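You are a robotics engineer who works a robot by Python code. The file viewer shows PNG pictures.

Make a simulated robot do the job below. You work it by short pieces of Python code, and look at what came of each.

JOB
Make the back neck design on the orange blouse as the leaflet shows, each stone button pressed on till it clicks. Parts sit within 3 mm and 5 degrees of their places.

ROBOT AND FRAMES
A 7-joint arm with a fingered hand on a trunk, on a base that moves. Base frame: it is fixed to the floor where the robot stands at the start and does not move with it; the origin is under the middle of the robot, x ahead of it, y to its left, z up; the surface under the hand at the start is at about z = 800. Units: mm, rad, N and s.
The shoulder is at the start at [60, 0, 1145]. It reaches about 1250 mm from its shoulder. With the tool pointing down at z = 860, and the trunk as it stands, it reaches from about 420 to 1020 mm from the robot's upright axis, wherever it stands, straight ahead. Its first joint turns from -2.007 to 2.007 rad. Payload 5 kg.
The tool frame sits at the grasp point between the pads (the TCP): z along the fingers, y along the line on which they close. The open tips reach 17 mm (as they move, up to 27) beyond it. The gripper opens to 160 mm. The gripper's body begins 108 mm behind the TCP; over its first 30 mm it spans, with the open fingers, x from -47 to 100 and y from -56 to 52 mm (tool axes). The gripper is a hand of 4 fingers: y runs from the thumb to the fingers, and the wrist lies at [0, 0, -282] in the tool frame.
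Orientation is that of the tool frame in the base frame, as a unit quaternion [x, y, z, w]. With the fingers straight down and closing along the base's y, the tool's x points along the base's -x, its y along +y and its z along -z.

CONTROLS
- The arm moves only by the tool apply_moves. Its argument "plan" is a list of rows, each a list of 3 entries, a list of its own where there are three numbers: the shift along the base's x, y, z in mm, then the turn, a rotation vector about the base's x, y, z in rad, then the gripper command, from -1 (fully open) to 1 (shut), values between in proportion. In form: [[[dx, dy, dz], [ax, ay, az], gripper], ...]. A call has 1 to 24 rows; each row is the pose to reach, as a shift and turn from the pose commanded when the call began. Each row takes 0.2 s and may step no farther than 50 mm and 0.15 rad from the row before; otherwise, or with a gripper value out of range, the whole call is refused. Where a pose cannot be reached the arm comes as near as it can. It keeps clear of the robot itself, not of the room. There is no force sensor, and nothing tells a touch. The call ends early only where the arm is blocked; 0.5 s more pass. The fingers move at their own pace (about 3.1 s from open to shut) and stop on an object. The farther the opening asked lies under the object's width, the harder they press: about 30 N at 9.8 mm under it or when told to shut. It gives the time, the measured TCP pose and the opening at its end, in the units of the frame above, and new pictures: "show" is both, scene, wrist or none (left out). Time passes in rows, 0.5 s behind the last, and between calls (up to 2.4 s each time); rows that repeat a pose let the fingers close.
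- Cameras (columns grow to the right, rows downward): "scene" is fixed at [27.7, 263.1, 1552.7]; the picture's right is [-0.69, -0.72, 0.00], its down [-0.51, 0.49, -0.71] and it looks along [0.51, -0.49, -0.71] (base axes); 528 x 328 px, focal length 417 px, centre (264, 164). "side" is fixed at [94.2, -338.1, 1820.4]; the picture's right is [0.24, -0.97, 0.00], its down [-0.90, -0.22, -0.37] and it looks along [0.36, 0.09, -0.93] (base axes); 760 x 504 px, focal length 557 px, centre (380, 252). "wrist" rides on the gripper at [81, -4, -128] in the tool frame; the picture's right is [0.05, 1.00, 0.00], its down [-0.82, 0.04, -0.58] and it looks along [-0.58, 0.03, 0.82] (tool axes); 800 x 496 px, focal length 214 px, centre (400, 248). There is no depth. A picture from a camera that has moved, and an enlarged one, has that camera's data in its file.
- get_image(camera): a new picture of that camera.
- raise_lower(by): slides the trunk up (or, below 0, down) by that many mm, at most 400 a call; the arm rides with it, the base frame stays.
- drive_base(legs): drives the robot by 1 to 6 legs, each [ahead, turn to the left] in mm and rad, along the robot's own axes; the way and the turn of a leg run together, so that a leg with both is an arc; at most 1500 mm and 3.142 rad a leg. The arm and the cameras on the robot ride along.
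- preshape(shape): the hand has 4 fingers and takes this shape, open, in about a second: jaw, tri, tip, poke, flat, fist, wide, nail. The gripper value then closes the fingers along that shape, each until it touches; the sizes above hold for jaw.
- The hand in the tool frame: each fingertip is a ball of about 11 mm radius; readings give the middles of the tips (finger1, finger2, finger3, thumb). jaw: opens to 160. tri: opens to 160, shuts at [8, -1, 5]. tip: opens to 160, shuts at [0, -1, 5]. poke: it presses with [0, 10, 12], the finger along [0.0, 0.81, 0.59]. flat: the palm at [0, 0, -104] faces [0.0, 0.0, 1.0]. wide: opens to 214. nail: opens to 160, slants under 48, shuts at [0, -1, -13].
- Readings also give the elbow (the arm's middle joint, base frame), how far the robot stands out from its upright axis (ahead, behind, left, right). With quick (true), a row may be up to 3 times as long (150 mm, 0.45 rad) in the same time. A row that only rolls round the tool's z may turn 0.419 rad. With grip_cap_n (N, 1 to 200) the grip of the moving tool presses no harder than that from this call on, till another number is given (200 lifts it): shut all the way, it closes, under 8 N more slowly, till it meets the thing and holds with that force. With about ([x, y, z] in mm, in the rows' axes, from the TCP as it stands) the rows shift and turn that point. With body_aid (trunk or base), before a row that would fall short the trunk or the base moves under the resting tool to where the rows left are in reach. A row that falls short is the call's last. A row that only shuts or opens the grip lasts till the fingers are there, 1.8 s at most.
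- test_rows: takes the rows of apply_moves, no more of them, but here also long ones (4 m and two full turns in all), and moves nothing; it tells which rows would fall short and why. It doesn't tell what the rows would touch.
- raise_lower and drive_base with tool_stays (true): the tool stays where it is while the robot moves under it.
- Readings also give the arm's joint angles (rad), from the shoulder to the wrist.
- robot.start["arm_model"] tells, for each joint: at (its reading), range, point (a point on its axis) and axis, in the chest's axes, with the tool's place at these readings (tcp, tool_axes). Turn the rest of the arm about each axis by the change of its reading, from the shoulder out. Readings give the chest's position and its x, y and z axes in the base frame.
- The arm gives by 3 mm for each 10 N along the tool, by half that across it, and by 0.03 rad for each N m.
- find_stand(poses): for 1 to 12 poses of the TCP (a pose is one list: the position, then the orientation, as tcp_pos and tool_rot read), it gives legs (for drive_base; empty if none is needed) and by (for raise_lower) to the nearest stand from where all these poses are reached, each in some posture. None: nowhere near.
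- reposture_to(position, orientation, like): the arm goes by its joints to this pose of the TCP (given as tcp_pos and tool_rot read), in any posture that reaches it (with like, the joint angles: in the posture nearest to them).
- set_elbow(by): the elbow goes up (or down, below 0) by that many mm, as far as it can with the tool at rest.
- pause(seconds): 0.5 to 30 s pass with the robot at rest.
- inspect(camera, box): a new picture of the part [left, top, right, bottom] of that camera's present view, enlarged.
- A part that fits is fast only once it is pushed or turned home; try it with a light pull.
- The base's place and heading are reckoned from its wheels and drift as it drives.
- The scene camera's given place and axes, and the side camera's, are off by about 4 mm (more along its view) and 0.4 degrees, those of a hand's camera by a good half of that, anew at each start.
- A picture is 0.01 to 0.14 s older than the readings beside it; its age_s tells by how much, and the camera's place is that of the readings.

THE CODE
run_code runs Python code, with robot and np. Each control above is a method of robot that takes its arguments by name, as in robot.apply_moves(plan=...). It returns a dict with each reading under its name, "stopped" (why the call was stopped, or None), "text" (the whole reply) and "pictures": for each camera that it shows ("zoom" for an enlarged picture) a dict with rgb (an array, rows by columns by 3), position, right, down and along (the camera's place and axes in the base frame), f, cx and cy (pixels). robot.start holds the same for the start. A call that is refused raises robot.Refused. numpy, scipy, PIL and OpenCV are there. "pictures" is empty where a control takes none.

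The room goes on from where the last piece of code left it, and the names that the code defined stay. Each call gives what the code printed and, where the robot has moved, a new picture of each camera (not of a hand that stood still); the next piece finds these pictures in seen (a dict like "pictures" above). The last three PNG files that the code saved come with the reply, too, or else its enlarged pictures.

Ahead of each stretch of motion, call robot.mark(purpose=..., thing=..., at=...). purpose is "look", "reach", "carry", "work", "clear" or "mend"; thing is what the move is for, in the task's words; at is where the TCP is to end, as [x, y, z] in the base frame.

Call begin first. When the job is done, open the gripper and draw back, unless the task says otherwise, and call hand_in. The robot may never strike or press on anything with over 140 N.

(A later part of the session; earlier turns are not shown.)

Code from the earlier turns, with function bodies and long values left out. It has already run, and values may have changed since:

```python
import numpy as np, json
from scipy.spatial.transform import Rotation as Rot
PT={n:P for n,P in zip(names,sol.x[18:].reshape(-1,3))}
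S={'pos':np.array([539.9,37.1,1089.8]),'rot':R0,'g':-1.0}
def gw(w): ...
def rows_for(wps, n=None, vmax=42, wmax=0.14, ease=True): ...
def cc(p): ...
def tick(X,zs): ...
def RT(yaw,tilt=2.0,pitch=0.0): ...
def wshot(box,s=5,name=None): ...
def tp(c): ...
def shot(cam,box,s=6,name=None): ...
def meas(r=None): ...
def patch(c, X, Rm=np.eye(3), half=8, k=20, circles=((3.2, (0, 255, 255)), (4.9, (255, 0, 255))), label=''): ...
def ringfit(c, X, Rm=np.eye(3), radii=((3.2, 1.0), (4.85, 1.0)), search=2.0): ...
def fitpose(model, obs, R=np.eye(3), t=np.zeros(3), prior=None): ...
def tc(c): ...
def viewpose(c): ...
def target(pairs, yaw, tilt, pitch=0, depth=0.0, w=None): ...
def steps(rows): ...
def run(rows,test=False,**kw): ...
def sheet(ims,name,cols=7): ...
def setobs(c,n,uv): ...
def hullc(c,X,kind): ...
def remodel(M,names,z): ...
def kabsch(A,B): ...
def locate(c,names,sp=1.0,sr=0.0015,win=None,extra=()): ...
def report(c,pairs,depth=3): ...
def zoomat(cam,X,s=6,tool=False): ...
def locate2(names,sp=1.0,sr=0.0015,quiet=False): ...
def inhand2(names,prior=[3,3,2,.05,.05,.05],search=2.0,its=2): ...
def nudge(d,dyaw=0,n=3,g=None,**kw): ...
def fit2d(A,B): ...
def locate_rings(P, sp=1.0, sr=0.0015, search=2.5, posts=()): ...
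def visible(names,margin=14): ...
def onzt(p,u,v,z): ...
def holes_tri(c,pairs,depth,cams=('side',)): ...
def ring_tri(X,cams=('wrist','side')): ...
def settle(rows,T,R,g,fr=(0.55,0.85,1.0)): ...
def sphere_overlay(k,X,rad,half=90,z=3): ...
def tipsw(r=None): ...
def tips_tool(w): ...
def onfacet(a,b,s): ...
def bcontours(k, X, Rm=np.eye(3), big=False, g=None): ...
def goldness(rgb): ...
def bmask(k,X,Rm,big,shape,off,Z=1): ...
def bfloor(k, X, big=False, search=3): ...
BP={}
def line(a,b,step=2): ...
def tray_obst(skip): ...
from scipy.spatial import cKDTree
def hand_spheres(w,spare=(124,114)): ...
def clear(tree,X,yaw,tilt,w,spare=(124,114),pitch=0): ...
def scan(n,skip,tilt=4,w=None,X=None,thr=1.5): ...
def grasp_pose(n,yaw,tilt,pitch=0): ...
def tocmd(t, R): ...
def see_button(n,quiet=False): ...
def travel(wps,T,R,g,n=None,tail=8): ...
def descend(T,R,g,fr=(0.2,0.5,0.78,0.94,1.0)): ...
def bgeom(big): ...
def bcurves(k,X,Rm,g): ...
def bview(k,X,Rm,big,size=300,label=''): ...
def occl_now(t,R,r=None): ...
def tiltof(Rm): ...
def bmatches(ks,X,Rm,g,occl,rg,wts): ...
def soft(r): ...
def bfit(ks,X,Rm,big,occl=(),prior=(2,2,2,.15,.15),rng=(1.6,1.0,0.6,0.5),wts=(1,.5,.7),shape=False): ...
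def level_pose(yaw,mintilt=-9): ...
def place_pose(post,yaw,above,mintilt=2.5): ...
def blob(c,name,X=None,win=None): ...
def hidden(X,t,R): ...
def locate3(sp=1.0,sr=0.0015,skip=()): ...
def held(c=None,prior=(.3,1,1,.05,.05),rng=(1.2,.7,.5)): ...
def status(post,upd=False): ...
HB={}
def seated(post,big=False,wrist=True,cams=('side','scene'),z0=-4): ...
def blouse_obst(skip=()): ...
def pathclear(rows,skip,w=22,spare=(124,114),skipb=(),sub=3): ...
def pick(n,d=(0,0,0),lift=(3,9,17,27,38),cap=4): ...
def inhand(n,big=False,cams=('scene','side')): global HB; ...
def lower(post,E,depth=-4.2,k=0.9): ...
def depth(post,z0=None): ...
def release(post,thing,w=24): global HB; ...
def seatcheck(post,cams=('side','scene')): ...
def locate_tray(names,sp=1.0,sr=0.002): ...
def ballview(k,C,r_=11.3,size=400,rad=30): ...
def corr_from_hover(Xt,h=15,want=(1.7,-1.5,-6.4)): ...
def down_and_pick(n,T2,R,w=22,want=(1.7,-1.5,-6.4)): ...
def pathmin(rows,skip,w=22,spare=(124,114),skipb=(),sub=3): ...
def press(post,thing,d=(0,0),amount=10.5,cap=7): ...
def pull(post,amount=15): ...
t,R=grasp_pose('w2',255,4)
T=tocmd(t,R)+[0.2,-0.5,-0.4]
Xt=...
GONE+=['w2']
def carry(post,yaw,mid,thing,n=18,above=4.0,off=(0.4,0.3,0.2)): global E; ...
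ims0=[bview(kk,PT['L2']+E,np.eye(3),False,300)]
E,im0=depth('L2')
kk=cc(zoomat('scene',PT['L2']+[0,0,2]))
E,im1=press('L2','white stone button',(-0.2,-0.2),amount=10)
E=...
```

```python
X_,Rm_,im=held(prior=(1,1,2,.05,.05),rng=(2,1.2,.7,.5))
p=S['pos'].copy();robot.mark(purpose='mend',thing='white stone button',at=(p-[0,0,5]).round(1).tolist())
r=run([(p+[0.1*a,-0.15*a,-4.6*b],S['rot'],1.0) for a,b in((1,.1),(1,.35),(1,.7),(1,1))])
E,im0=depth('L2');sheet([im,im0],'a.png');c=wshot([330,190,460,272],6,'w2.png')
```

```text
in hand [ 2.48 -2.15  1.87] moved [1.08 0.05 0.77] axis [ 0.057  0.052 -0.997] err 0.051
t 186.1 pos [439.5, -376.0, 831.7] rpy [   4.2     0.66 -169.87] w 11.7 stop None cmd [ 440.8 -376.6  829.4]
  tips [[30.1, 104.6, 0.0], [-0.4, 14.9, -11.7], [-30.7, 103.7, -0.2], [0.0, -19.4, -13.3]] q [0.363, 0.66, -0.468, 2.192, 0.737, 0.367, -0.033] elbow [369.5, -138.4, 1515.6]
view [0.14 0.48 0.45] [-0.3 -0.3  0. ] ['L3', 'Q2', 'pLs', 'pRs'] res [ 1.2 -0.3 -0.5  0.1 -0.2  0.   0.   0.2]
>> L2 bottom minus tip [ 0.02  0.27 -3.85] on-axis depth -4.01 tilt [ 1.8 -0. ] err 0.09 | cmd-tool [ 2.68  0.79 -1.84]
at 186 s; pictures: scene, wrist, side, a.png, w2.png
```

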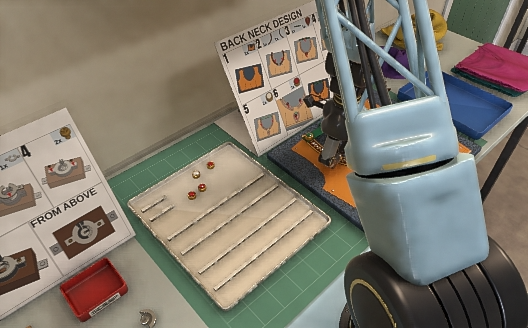

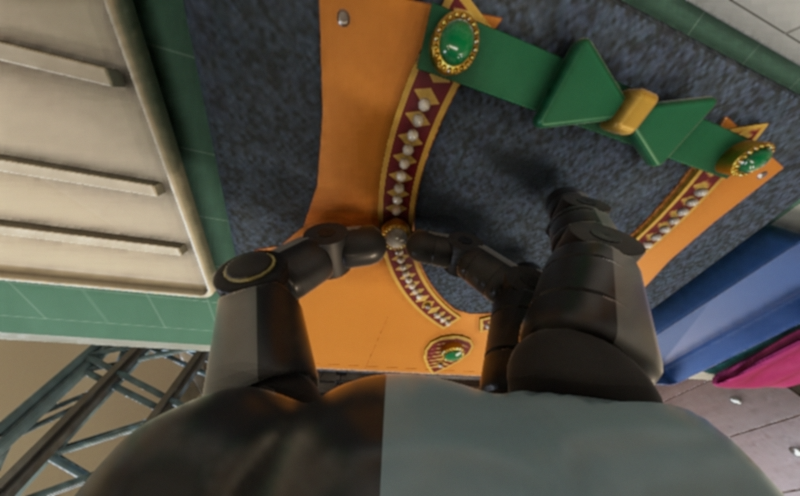

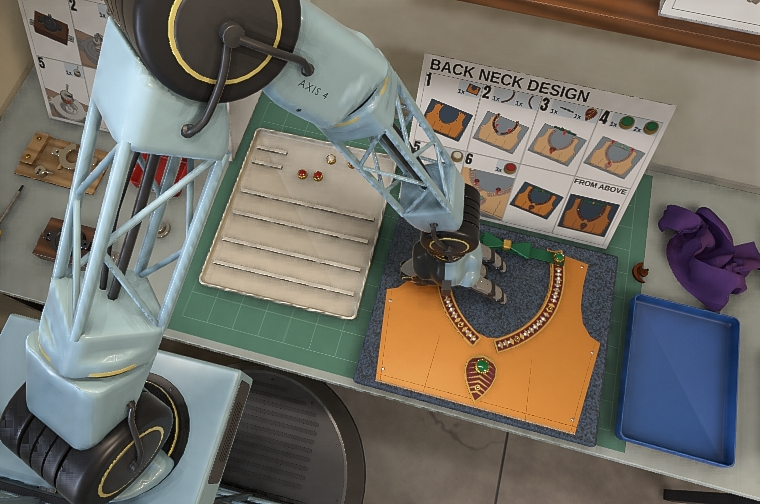

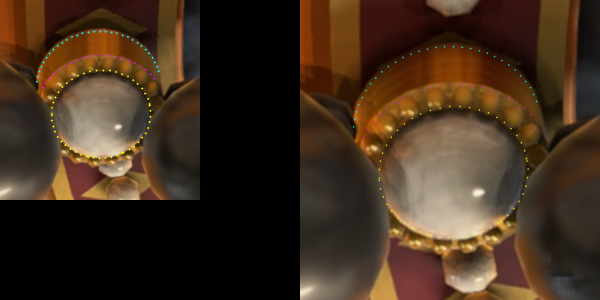

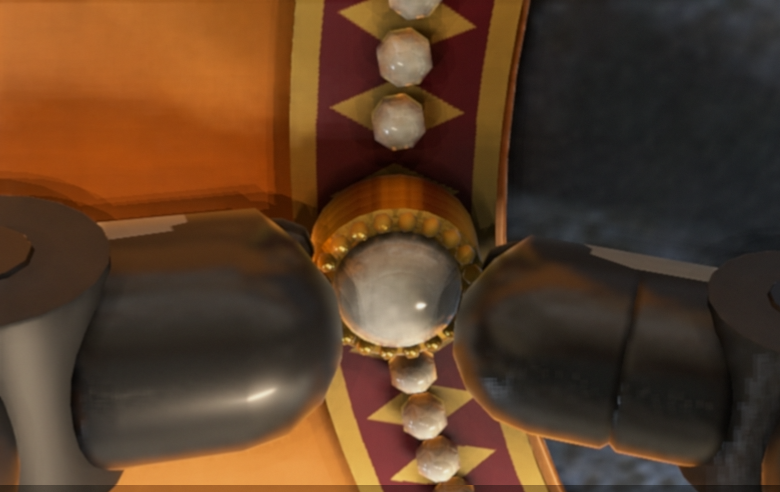

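```python
E,im1=press('L2','white stone button',(0,0),amount=11,cap=8)
def pull(post,amount=13,cap=3):
    p=S['pos'].copy()
    run([(p+[0,0,amount*a],S['rot'],1.0) for a in(.3,.6,.8,.92,1)],grip_cap_n=cap)
    return depth(post)
if np.linalg.norm(E[:2])<0.9 and E[2]<-2.5:
    E,im2=pull('L2',13.8);sheet([im0,im1,im2],'a.png')
c=wshot([330,190,460,272],6,'w2.png')
```

```text
t 187.3 pos [440.6, -375.6, 827.6] rpy [   4.54    0.64 -170.09] w 15.5 stop None cmd [ 440.8 -376.6  818.4]
  tips [[29.9, 96.0, 4.4], [-0.6, 15.6, -13.0], [-29.5, 96.7, 3.2], [0.8, -19.9, -14.8]] q [0.37, 0.667, -0.457, 2.192, 0.744, 0.353, -0.038] elbow [368.7, -139.5, 1511.8]
view [ 0.37 -0.12 -0.11] [-1.3 -1.1 -1.3] ['L3', 'Q2', 'pLs', 'pRs'] res [ 0.7 -0.9 -0.9  0.1 -0.1  0.   0.2  0.4]
>> L2 bottom minus tip [ 0.16  0.16 -3.58] on-axis depth -3.9 tilt [ 1.6 -0.2] err 0.091 | cmd-tool [  2.65   0.55 -10.12]
t 188.8 pos [439.4, -375.7, 832.6] rpy [   4.06    0.33 -169.77] w 10.3 stop None cmd [ 440.8 -376.6  832.2]
  tips [[30.1, 107.9, -2.6], [-0.1, 15.9, -11.0], [-29.9, 108.6, -2.9], [0.3, -20.7, -13.9]] q [0.36, 0.66, -0.471, 2.19, 0.73, 0.37, -0.026] elbow [367.7, -138.5, 1514.5]
view [-0.88  1.24 -0.01] [-0.4  0.5  1. ] ['L3', 'Q2', 'pLs', 'pRs'] res [ 0.8 -0.6 -0.7  0.6 -0.2  0.2  0.  -0.1]
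>> L2 bottom minus tip [ 0.1   0.29 -3.38] on-axis depth -3.68 tilt [ 2.1 -0.5] err 0.092 | cmd-tool [2.92 0.72 0.47]
at 189 s; pictures: scene, wrist, side, a.png, w2.png
```

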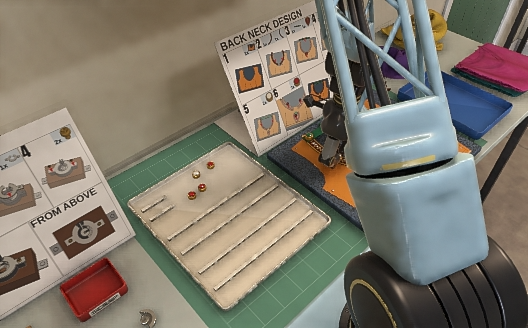

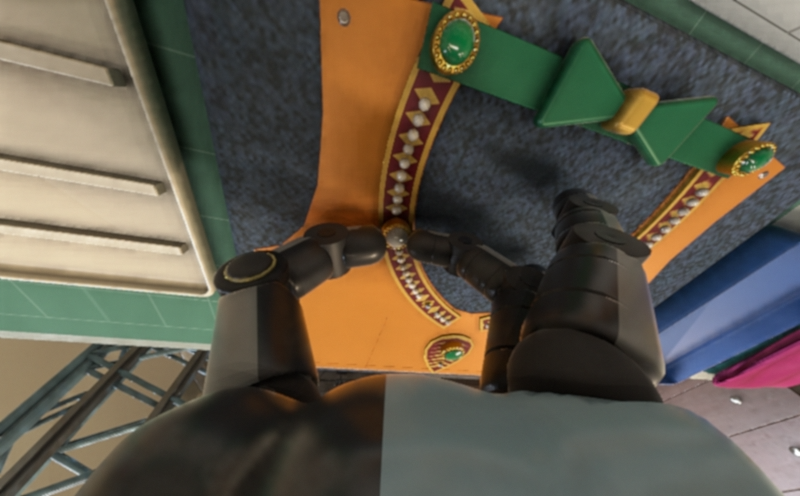

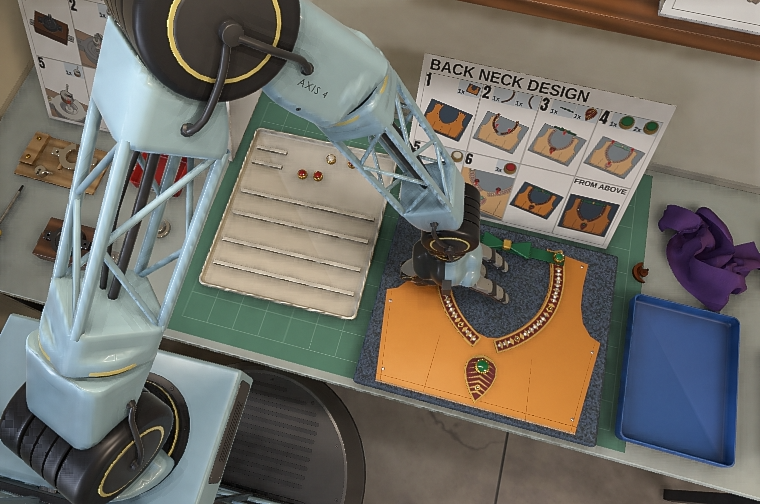

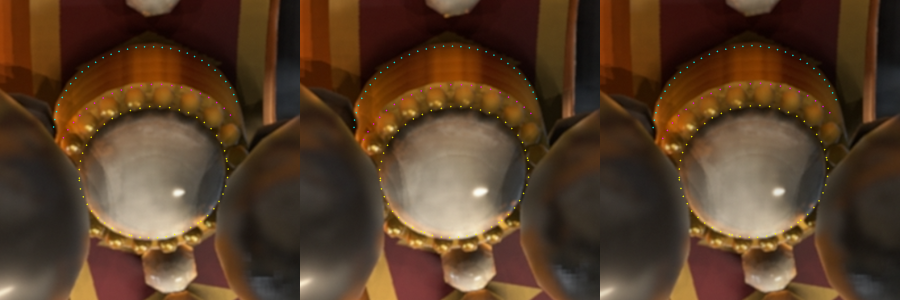

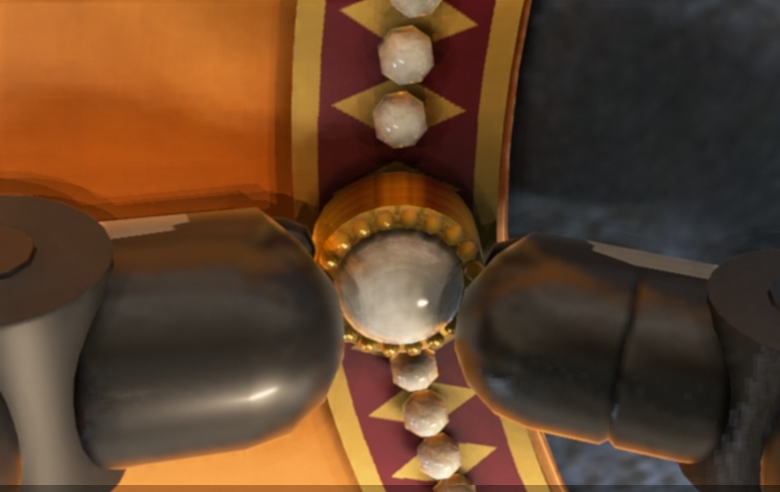

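```python
p=S['pos'].copy()
r=run([(p+[0,0,h],S['rot'],1.0) for h in(0.6,1.2,1.7)],grip_cap_n=3)
E,im3=depth('L2');sheet([im1,im2,im3],'a.png');c=wshot([330,190,460,272],6,'w2.png')
```

```text
t 189.8 pos [439.3, -375.5, 833.0] rpy [   4.06    0.33 -169.88] w 9.8 stop None cmd [ 440.8 -376.6  833.9]
  tips [[30.0, 109.5, -4.3], [-0.1, 15.9, -11.0], [-29.8, 109.6, -2.8], [0.0, -19.2, -13.2]] q [0.358, 0.66, -0.473, 2.192, 0.73, 0.37, -0.024] elbow [368.0, -135.2, 1515.5]
view [-0.88  1.23  0.02] [-0.5  0.5  1. ] ['L3', 'Q2', 'pLs', 'pRs'] res [ 0.8 -0.7 -0.7  0.7 -0.2  0.2  0.1 -0.1]
>> L2 bottom minus tip [ 0.13  0.17 -3.44] on-axis depth -3.72 tilt [ 1.7 -0.2] err 0.094 | cmd-tool [3.07 0.52 1.71]
at 190 s; pictures: scene, wrist, side, a.png, w2.png
```

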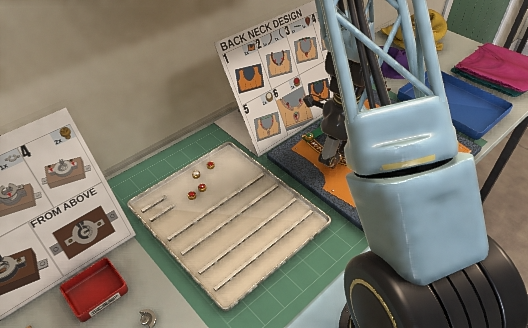

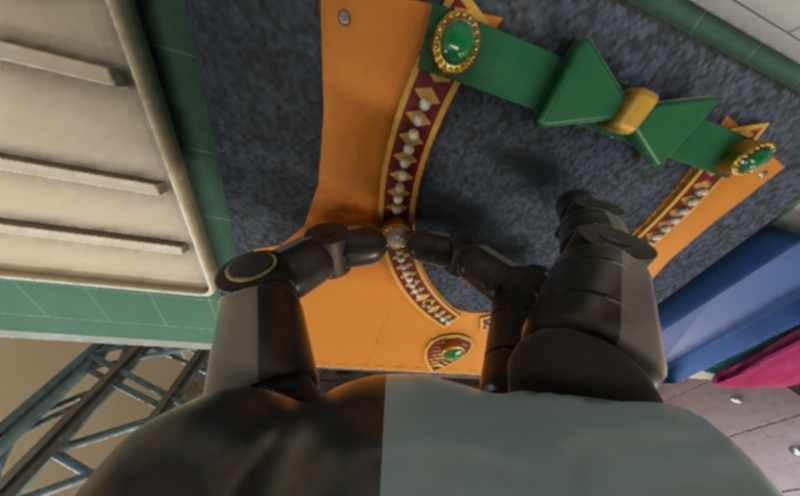

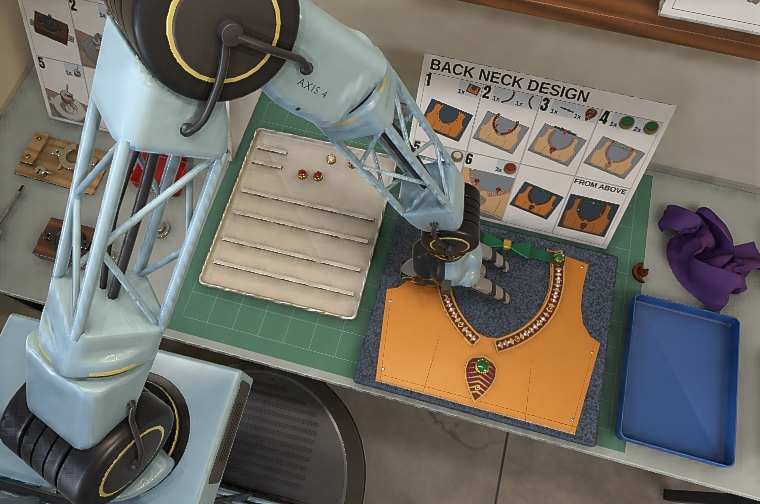

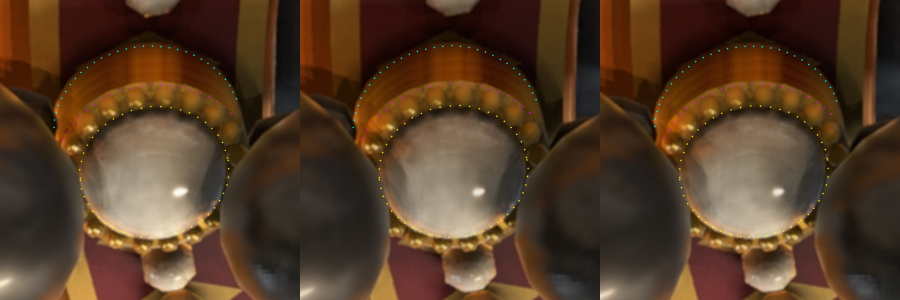

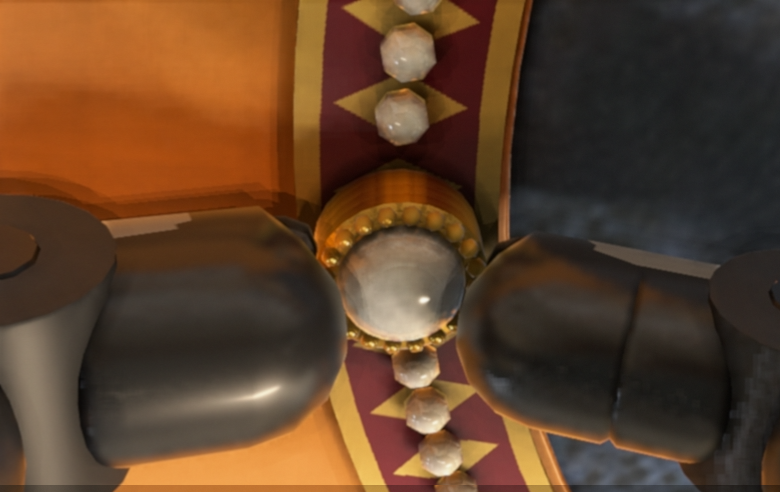

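```python
release('L2','white stone button')
tree=cKDTree(tray_obst(GONE+['w1']))
for y in(155,160,170,175,190,195,200,205,210,235,240,245,250,260,270,305,315,320): print(y,clear(tree,np.r_[BP['w1'][:2],812.6],y,4,22),clear(tree,np.r_[BP['w1'][:2],812.6],y,4,20,spare=(124,110)))
```

```text
t 191.7 pos [440.0, -375.2, 836.5] rpy [   4.06    0.33 -169.77] w 24.7 stop None cmd [ 440.8 -376.6  836.9]
  tips [[30.9, 123.9, -15.1], [0.3, 23.2, -12.0], [-29.7, 120.7, -12.4], [0.1, -25.6, -15.0]] q [0.353, 0.653, -0.48, 2.194, 0.723, 0.377, -0.021] elbow [363.6, -135.3, 1517.8]
view [-0.38  0.   -0.06] [-1.2 -0.6 -1. ] ['L3', 'Q2', 'pLs', 'pRs'] res [ 0.7 -0.9 -1.   0.3 -0.1  0.1  0.1  0.3]
155 {'thumb': 1.6, 'finger': 6.8, 'spare': 2.8, 'palm': 92.1, 'cam': 110.1} {'thumb': 2.0, 'finger': 7.1, 'spare': 2.8, 'palm': 92.1, 'cam': 110.1}
160 {'thumb': 4.9, 'finger': 5.4, 'spare': 1.9, 'palm': 92.0, 'cam': 110.7} {'thumb': 5.2, 'finger': 5.7, 'spare': 1.7, 'palm': 92.0, 'cam': 110.7}
170 {'thumb': 12.2, 'finger': 3.4, 'spare': 1.8, 'palm': 91.9, 'cam': 111.3} {'thumb': 12.4, 'finger': 3.7, 'spare': 1.7, 'palm': 91.9, 'cam': 111.3}
175 {'thumb': 16.1, 'finger': 2.9, 'spare': 2.4, 'palm': 91.9, 'cam': 111.3} {'thumb': 16.2, 'finger': 3.3, 'spare': 1.0, 'palm': 91.9, 'cam': 111.3}
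190 {'thumb': 17.2, 'finger': 3.2, 'spare': 1.7, 'palm': 92.5, 'cam': 109.9} {'thumb': 17.5, 'finger': 3.5, 'spare': 1.6, 'palm': 92.5, 'cam': 109.9}
195 {'thumb': 13.6, 'finger': 3.9, 'spare': 1.6, 'palm': 92.6, 'cam': 109.0} {'thumb': 13.9, 'finger': 4.2, 'spare': 1.4, 'palm': 92.6, 'cam': 109.0}
200 {'thumb': 10.1, 'finger': 4.9, 'spare': 2.1, 'palm': 92.3, 'cam': 108.0} {'thumb': 10.6, 'finger': 5.2, 'spare': 1.9, 'palm': 92.3, 'cam': 108.0}
205 {'thumb': 7.1, 'finger': 6.2, 'spare': 1.0, 'palm': 91.9, 'cam': 107.0} {'thumb': 7.6, 'finger': 6.5, 'spare': 1.3, 'palm': 91.9, 'cam': 107.0}
210 {'thumb': 4.5, 'finger': 7.9, 'spare': -4.7, 'palm': 91.6, 'cam': 105.9} {'thumb': 5.1, 'finger': 8.1, 'spare': -7.0, 'palm': 91.6, 'cam': 105.9}
235 {'thumb': -3.0, 'finger': 1.8, 'spare': 28.3, 'palm': 92.7, 'cam': 102.1} {'thumb': -2.9, 'finger': 2.2, 'spare': 24.7, 'palm': 92.7, 'cam': 102.1}
240 {'thumb': -4.7, 'finger': 1.1, 'spare': 33.9, 'palm': 93.2, 'cam': 101.3} {'thumb': -4.4, 'finger': 1.5, 'spare': 30.3, 'palm': 93.2, 'cam': 101.3}
245 {'thumb': -5.6, 'finger': 0.5, 'spare': 39.3, 'palm': 93.2, 'cam': 99.0} {'thumb': -5.4, 'finger': 0.9, 'spare': 35.7, 'palm': 93.2, 'cam': 99.0}
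250 {'thumb': -5.7, 'finger': 0.2, 'spare': 43.9, 'palm': 92.9, 'cam': 97.5} {'thumb': -5.6, 'finger': 0.4, 'spare': 40.6, 'palm': 92.9, 'cam': 97.5}
260 {'thumb': -4.9, 'finger': -0.6, 'spare': 51.4, 'palm': 92.8, 'cam': 97.5} {'thumb': -4.6, 'finger': -0.0, 'spare': 48.0, 'palm': 92.8, 'cam': 97.5}
270 {'thumb': -1.9, 'finger': -0.8, 'spare': 56.3, 'palm': 91.9, 'cam': 101.4} {'thumb': -1.7, 'finger': -0.3, 'spare': 53.1, 'palm': 91.9, 'cam': 101.4}
305 {'thumb': 16.2, 'finger': 2.0, 'spare': 27.0, 'palm': 92.1, 'cam': 102.8} {'thumb': 16.1, 'finger': 2.4, 'spare': 23.4, 'palm': 92.1, 'cam': 102.8}
315 {'thumb': 11.2, 'finger': 4.2, 'spare': 13.1, 'palm': 88.3, 'cam': 103.2} {'thumb': 11.2, 'finger': 4.6, 'spare': 9.6, 'palm': 88.3, 'cam': 103.2}
320 {'thumb': 8.6, 'finger': 5.5, 'spare': 4.4, 'palm': 87.1, 'cam': 103.7} {'thumb': 8.7, 'finger': 5.9, 'spare': 1.1, 'palm': 87.1, 'cam': 103.7}
at 192 s; pictures: scene, wrist, side, 1421_zoom.png, 1423_zoom.png, 1425_zoom.png
```

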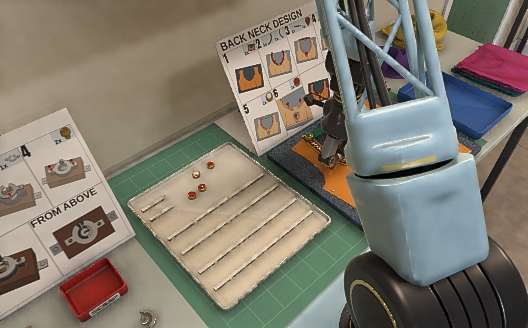

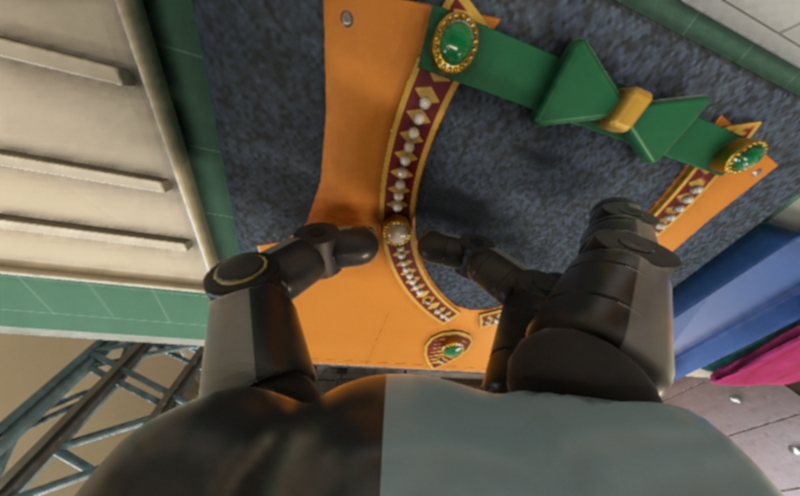

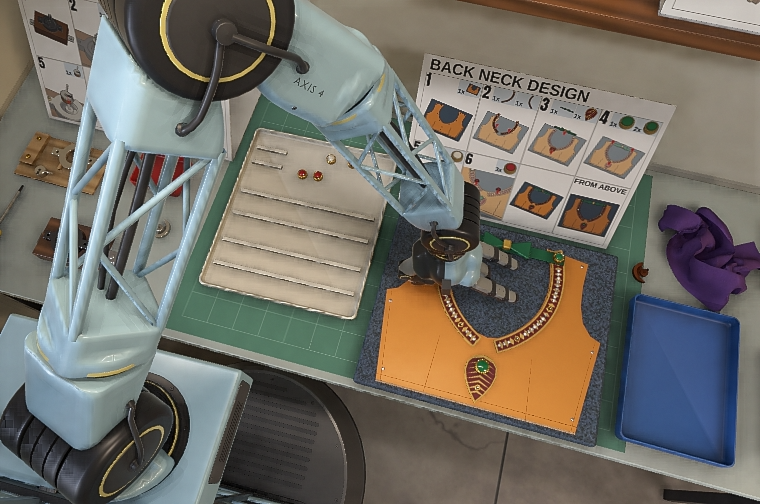

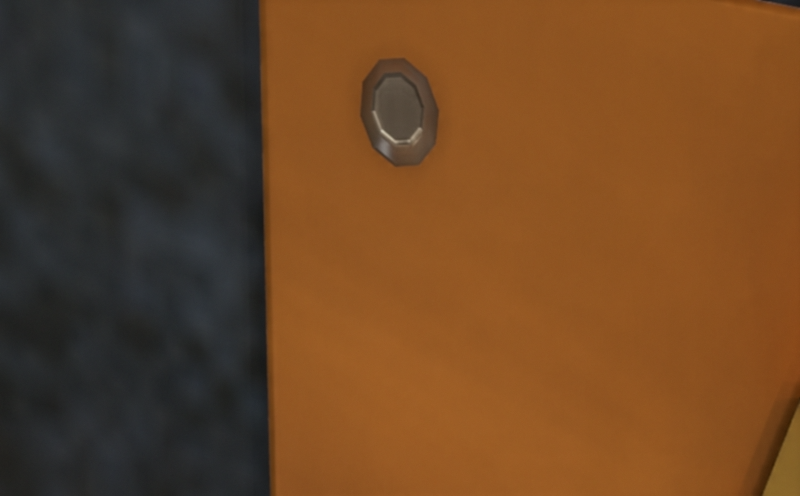

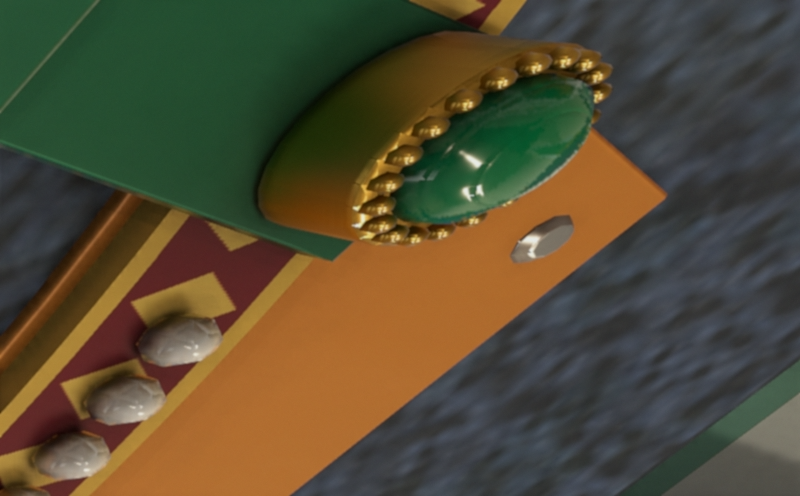

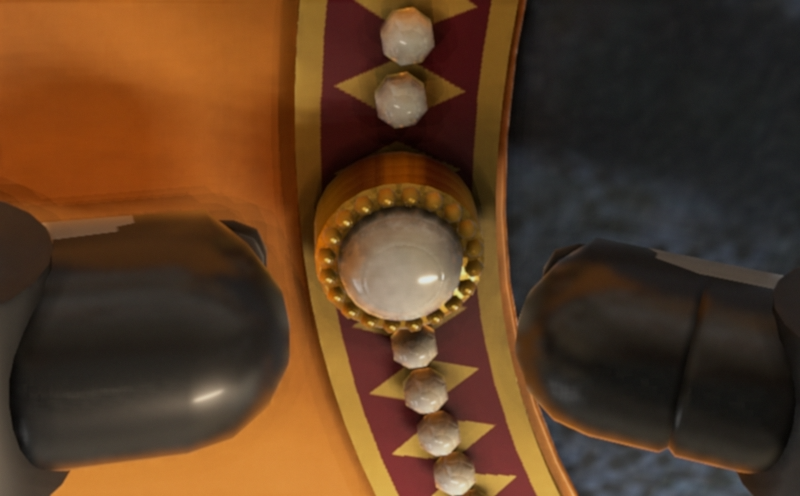

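```python
for y in(188,192,195,198): print(y,clear(tree,np.r_[BP['w1'][:2],812.6],y,6,22,spare=(124,110)))
def reach(n,yaw,tilt,mid,thing,from_post,nrows=16,off=(0.2,-0.3,-0.2),pitch=0):
    global T,R,Xt
    g=gw(22);t,R=grasp_pose(n,yaw,tilt,pitch);T=tocmd(t,R)+off;p=S['pos']
    d0=np.array(mid[0][0],float)-p;d0[2]=0;d0*=10/np.linalg.norm(d0);d1=np.array(mid[-1][0],float)-T;d1[2]=0;d1*=9/np.linalg.norm(d1)
    wps=[(p+d0+[0,0,26],S['rot'],g)]+[(np.array(q,float),RT(y,tilt),g) for q,y in mid]+[(T+d1+[0,0,40],R,g)]
    rows=settle(rows_for(wps+[(T+[0,0,23],R,g)],n=nrows),T+[0,0,15],R,g);st=steps(rows);print(len(rows),st);ok=run(rows,test=True);cl=pathmin(rows,GONE+[n],spare=(125,125),skipb=[from_post])
    if ok and st[1]<0.149 and st[0]<49.5 and min(cl)>12:
        robot.mark(purpose='reach',thing=thing,at=T.round(1).tolist())
        r=run(rows);z,X,Xt,im=see_button(n);print('corr',corr_from_hover(Xt).round(2));return im
    print('NOT RUN')
im=reach('w1',195,6,[((472,-230,882),192),((530,-112,878),195),((600,-92,866),195)],'white stone button','L2',nrows=15)
if im is not None: sheet([im]+seatcheck('L2'),'a.png')
```

```text
188 {'thumb': 18.1, 'finger': 4.1, 'spare': 1.4, 'palm': 90.6, 'cam': 109.5}
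192 {'thumb': 15.0, 'finger': 4.5, 'spare': 4.9, 'palm': 90.5, 'cam': 108.8}
195 {'thumb': 12.8, 'finger': 5.0, 'spare': 4.8, 'palm': 90.6, 'cam': 108.2}
198 {'thumb': 10.7, 'finger': 5.5, 'spare': 5.0, 'palm': 90.7, 'cam': 107.6}
18 (np.float64(37.47454989465706), 0.012911686063742281)
every row is in reach
fingertips at the last pose, as now bent (base frame): [[716.0, -207.0, 849.0], [661.0, -118.0, 836.0], [658.0, -220.0, 846.0], [649.0, -72.0, 833.0]]
0:t20 1:f32 2:f42 3:t52 4:t57 5:s61 6:t69 7:t68 8:s64 9:s52 10:s41 11:s38 12:s24 13:s20 14:f24 15:f20 16:f18 17:f17
t 195.9 pos [655.9, -98.7, 821.7] rpy [ 6.2300e+00 -1.2000e-01 -1.6516e+02] w 21.9 stop None cmd [656.7 -98.1 821.3]
  tips [[30.0, 124.8, -15.2], [-0.2, 21.6, -10.6], [-30.4, 124.8, -15.2], [0.0, -24.0, -14.0]] q [-0.354, 0.801, -0.59, 1.995, 0.682, 0.503, 0.621] elbow [428.9, 109.7, 1462.7]
button cup edge centre in tool [ 1.72 -3.39  8.38] tool [654.34 -98.63 821.25] cmd [656.75 -98.12 821.32] seen-known [-0.39  0.58  0.  ]
corr [-0.06  0.33  0.11]
L2 all [ 0.07  0.12 -4.08] [-1.   0.3] 0.077
L2 fixed [-0.22  0.23 -2.87] [-2.4 -0.2] 0.069
at 196 s; pictures: scene, wrist, side, a.png
```

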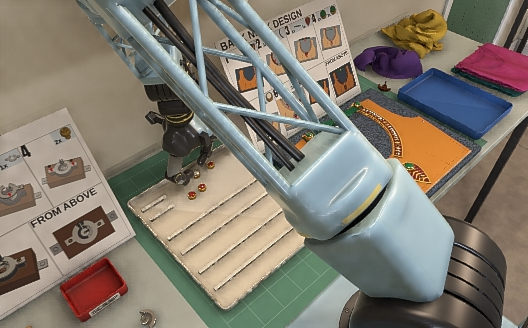

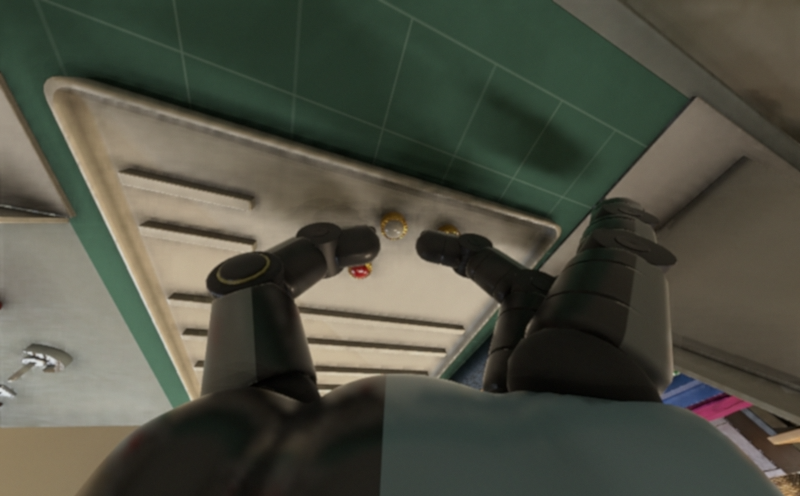

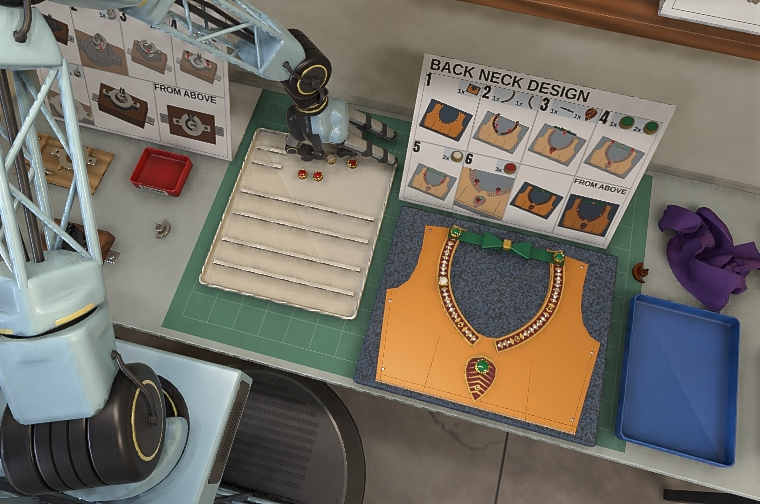

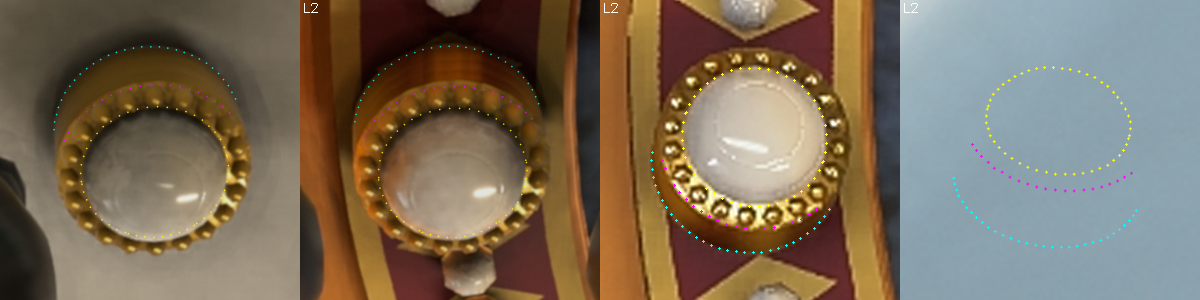

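```python
r=down_and_pick('w1',T+[-0.1,0.2,0.2],R)
```

```text
t 197.1 pos [655.7, -97.7, 808.2] rpy [   6.21   -0.23 -165.16] w 21.9 stop None cmd [656.6 -97.9 806.5]
  tips [[30.0, 124.8, -15.2], [-0.2, 21.6, -10.6], [-30.4, 124.8, -15.2], [0.0, -24.0, -14.0]] q [-0.335, 0.82, -0.565, 1.991, 0.698, 0.478, 0.609] elbow [436.6, 107.5, 1457.1]
button cup edge centre in tool [ 2.18 -1.69 -6.63] tool [654.08 -99.47 806.15] cmd [656.65 -97.92 806.52] seen-known [-0.16 -0.2   0.  ]
left over [0.41 0.33 0.2 ]
t 199.4 pos [654.9, -96.8, 845.5] rpy [ 6.2300e+00 -1.2000e-01 -1.6516e+02] w 11.9 stop None cmd [656.6 -97.9 844.5]
  tips [[29.7, 105.0, -0.8], [0.2, 15.9, -11.2], [-29.9, 106.8, -2.6], [-0.3, -19.7, -14.0]] q [-0.375, 0.764, -0.621, 2.002, 0.649, 0.534, 0.642] elbow [413.3, 111.1, 1478.8]
in hand [ 3.5  -1.96 -0.11] world tilt [ 3. -5.] err 0.051
at 199 s; pictures: scene, wrist, side, w2.png, a.png
```

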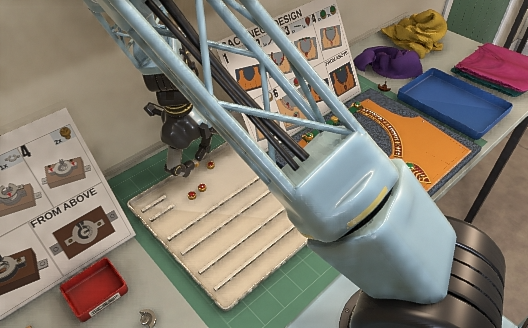

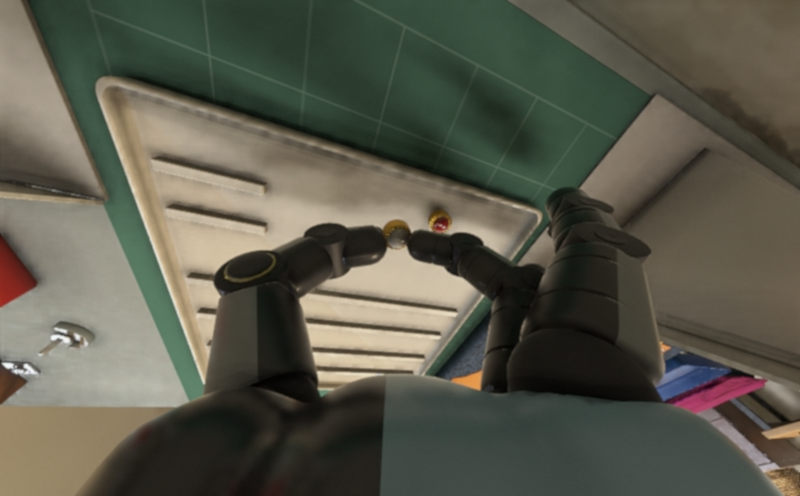

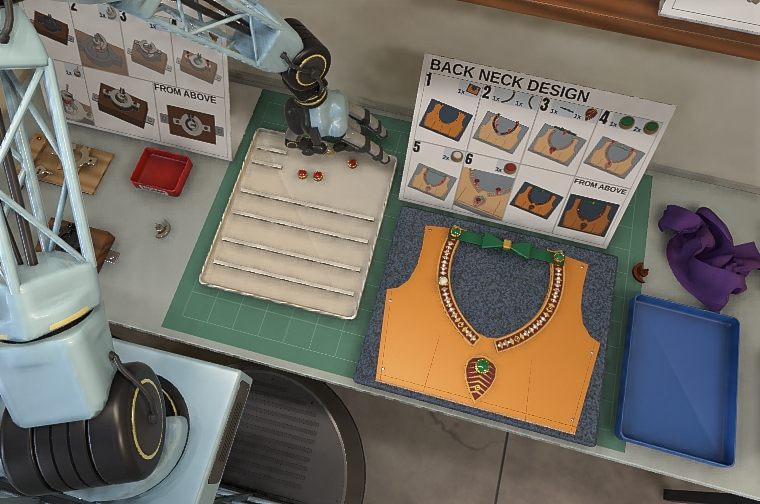

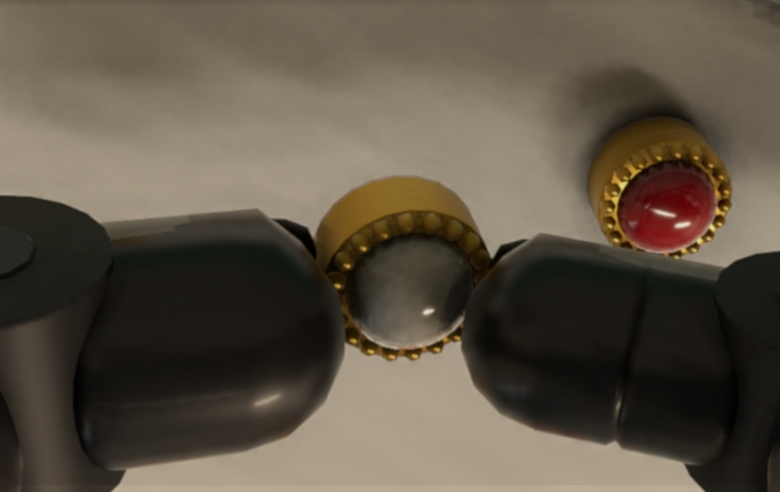

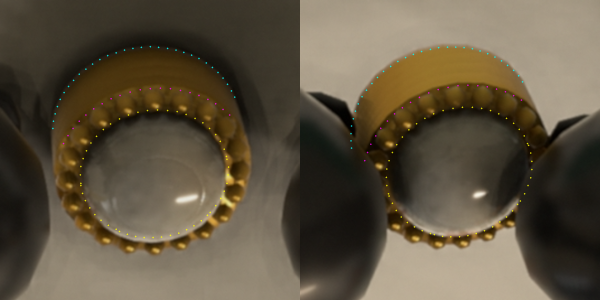

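```python
c0=locate_tray(['r3']);z=zoomat('wrist',np.array([1.5,-1.5,-3.]),tool=True);t_,R_=viewpose(z)
Xb=t_+R_@HB['X'];ks=[cc(z)]+[cc(zoomat(cm,Xb+[0,0,4])) for cm in('scene','side')]
sheet([bview(k,Xb,R_@HB['R'],False) for k in ks],'a.png')
for pr in((.5,.5,.5,.15,.15),(2,2,2,.3,.3)):
    X,Rm,e=bfit(ks[:1],t_+R_@np.array([2.6,-2,1.2]),R_@HB['R'],False,occl_now(t_,R_),prior=pr);print((R_.T@(X-t_)).round(2),tiltof(Rm),(R_.T@Rm)[:,2].round(3),e)
```

```text
view [-0.05  0.96 -0.33] [ 0.2  0.  -0. ] res [-0.3 -0.1]
[ 2.96 -1.91  0.96] [ 2.2 -4. ] [ 0.017  0.186 -0.982] 0.05065678231979334
[ 3.53 -1.93 -0.14] [ 2.6 -4.3] [ 0.022  0.191 -0.981] 0.03744538211377494
at 199 s; pictures: a.png
```

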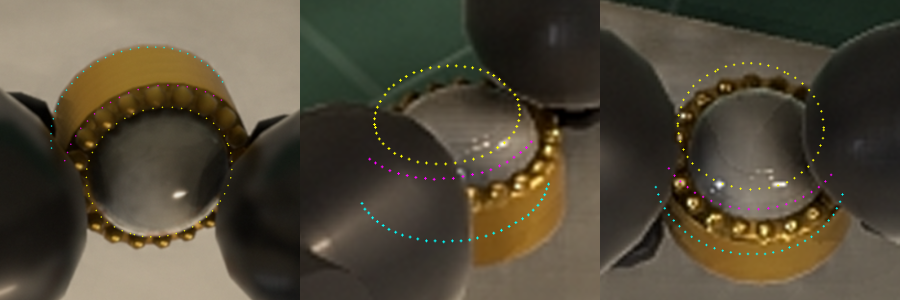

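```python
X,Rm,e=bfit(ks,t_+R_@np.array([2.2,-2,2.0]),R_@HB['R'],False,occl_now(t_,R_),prior=(2,2,2,.2,.2),rng=(1.6,1.2,.8,.5));print((R_.T@(X-t_)).round(2),tiltof(Rm),(R_.T@Rm)[:,2].round(3),e,'cmd-tool',(S['pos']-t_).round(2))
sheet([bview(k,X,Rm,False) for k in ks],'a.png')
HB['X']=R_.T@(X-t_);HB['R']=R_.T@Rm;print(level_pose(185))
```

```text
[ 2.17 -1.82  2.69] [ 1.3 -4.7] [-0.001  0.192 -0.981] 0.0634483226141831 cmd-tool [ 2.61  2.1  -1.53]
(np.float64(11.074967767615084), np.float64(-0.06442724341424205))
at 199 s; pictures: a.png
```

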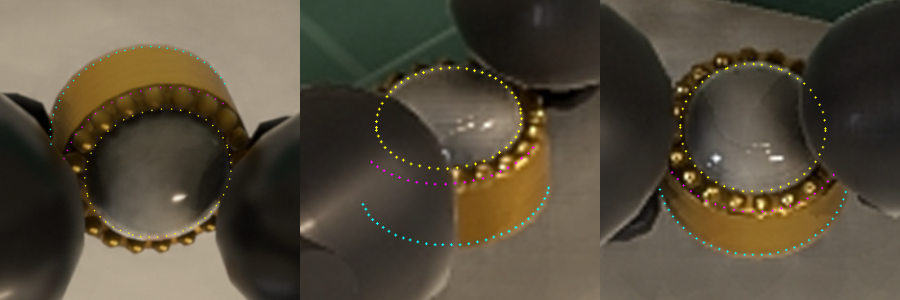

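```python
GONE+=['w1']
HB['X']=np.array([2.5,-1.85,1.9]);HB['R']=RT(0,9.7,0).as_matrix().T
def carry(post,yaw,mid,thing,n=18,above=4.0,off=(0.4,0.3,0.2)):
    global E
    t,Rn=place_pose(post,yaw,above);T=tocmd(t,Rn)+off;g=S['g']
    d=np.array(mid[-1][0],float)-T;d[2]=0;d*=12/np.linalg.norm(d)
    wps=[(np.array(p,float),RT(y,ti),g) for p,y,ti in mid]+[(T+d+[0,0,25],Rot.from_euler('z',np.clip(mid[-1][1]-yaw,-2,2),degrees=True)*Rn,g)]
    rows=settle(rows_for(wps+[(T+[0,0,7],Rn,g)],n=n),T,Rn,g);st=steps(rows);print(len(rows),st);ok=run(rows[:24],test=True);cl=pathmin(rows,GONE,w=12,spare=(108,100))
    if ok and st[1]<0.149 and st[0]<49.5 and min(cl[:-4])>14 and min(cl)>6:
        robot.mark(purpose='carry',thing=thing,at=(T-[0,0,8]).round(1).tolist())
        r=run(rows)
        E,ims=status(post);sheet(ims,'a.png',cols=6);c=wshot([330,190,460,272],6,'w2.png');return r
    print('NOT RUN')
r=carry('R2',180,[((590,-100,868),194,6),((512,-170,880),191,7),((455,-380,885),185,8.5)],'white stone button',n=19,off=(0,0,0.2))
```

```text
tilt,pitch 9.7 0.0 tool [ 431.7 -577.5  838. ]
22 (np.float64(38.80808885489672), 0.023309818935465115)
every row is in reach
fingertips at the last pose, as now bent (base frame): [[464.0, -679.0, 857.0], [434.0, -590.0, 852.0], [404.0, -681.0, 858.0], [434.0, -554.0, 849.0]]
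0:s32 1:s33 2:s43 3:s40 4:s41 5:s54 6:s57 7:s58 8:s47 9:s47 10:s52 11:t49 12:t45 13:t45 14:s51 15:t50 16:f42 17:t32 18:t17 19:t14 20:t12 21:t11
t 204.1 pos [434.2, -574.5, 838.1] rpy [ 9.6400e+00 -1.3000e-01 -1.7978e+02] w 11.9 stop None cmd [ 435.  -576.8  838.5]
  tips [[29.7, 105.0, -0.8], [0.2, 15.9, -11.2], [-30.1, 105.5, -1.0], [-0.1, -18.4, -13.7]] q [0.517, 0.831, -0.581, 1.85, 0.679, 0.508, 0.072] elbow [389.9, -219.7, 1455.0]
view [-0.91 -0.15 -0.69] [ 0.2 -0.7 -0.1] ['R3', 'pRs', 'pRb'] res [-0.8  0.   0.2  0.2  0.6 -0.7]
in hand [ 2.68 -1.73  1.94] moved [0.18 0.12 0.04] axis [ 0.021  0.168 -0.986] err 0.067
>> bottom centre minus R2 tip [-0.15  0.48  4.18] tilt [1.4 0.1] | cmd-tool [3.63 0.09 0.26]
at 204 s; pictures: scene, wrist, side, a.png, w2.png
```

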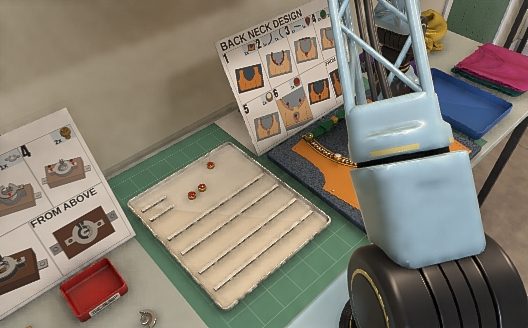

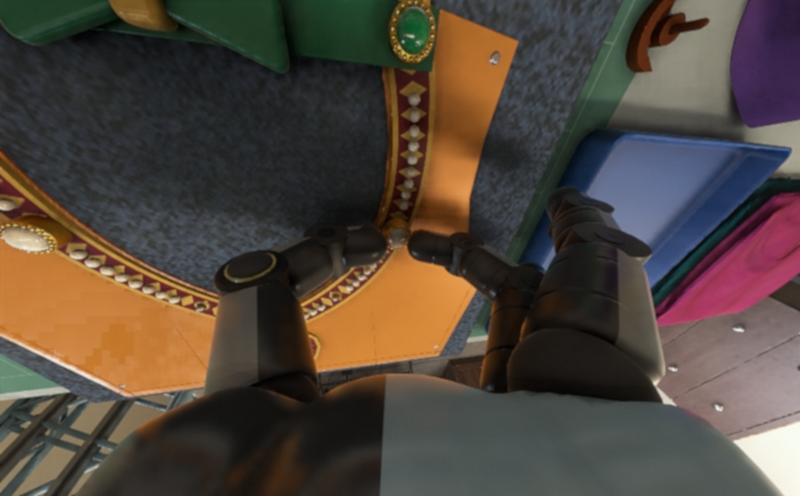

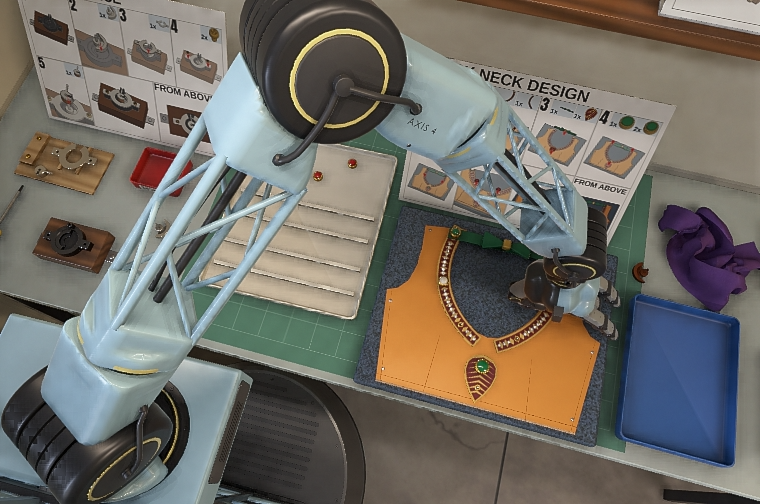

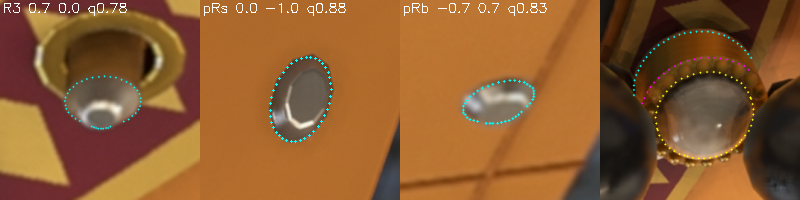

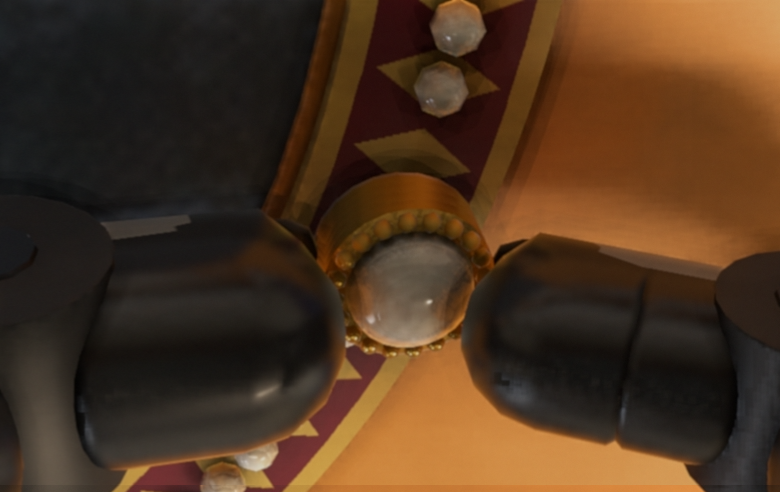

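```python
r=lower('R2',np.array([0,0.35,4.15]),depth=-4.0)
E,im0=depth('R2');sheet([im0],'a.png');c=wshot([330,190,460,272],6,'w2.png')
```

```text
t 205.4 pos [434.4, -576.2, 830.1] rpy [ 9.7600e+00 -1.3000e-01 -1.7978e+02] w 11.9 stop None cmd [ 435.  -577.1  830.3]
  tips [[29.7, 105.0, -0.8], [0.4, 15.4, -12.0], [-30.1, 105.5, -1.0], [0.7, -19.8, -15.1]] q [0.518, 0.846, -0.579, 1.847, 0.7, 0.501, 0.054] elbow [394.3, -217.7, 1449.8]
view [-0.98  0.88 -0.63] [-0.4 -0.1 -1. ] ['R3', 'pRs', 'pRb'] res [-0.8 -0.4  0.2  0.3  0.4 -0. ]
>> R2 bottom minus tip [ 0.11 -0.18 -2.7 ] on-axis depth -2.77 tilt [1.5 0.6] err 0.07 | cmd-tool [ 3.83  0.57 -0.12]
at 205 s; pictures: scene, wrist, side, a.png, w2.png
```

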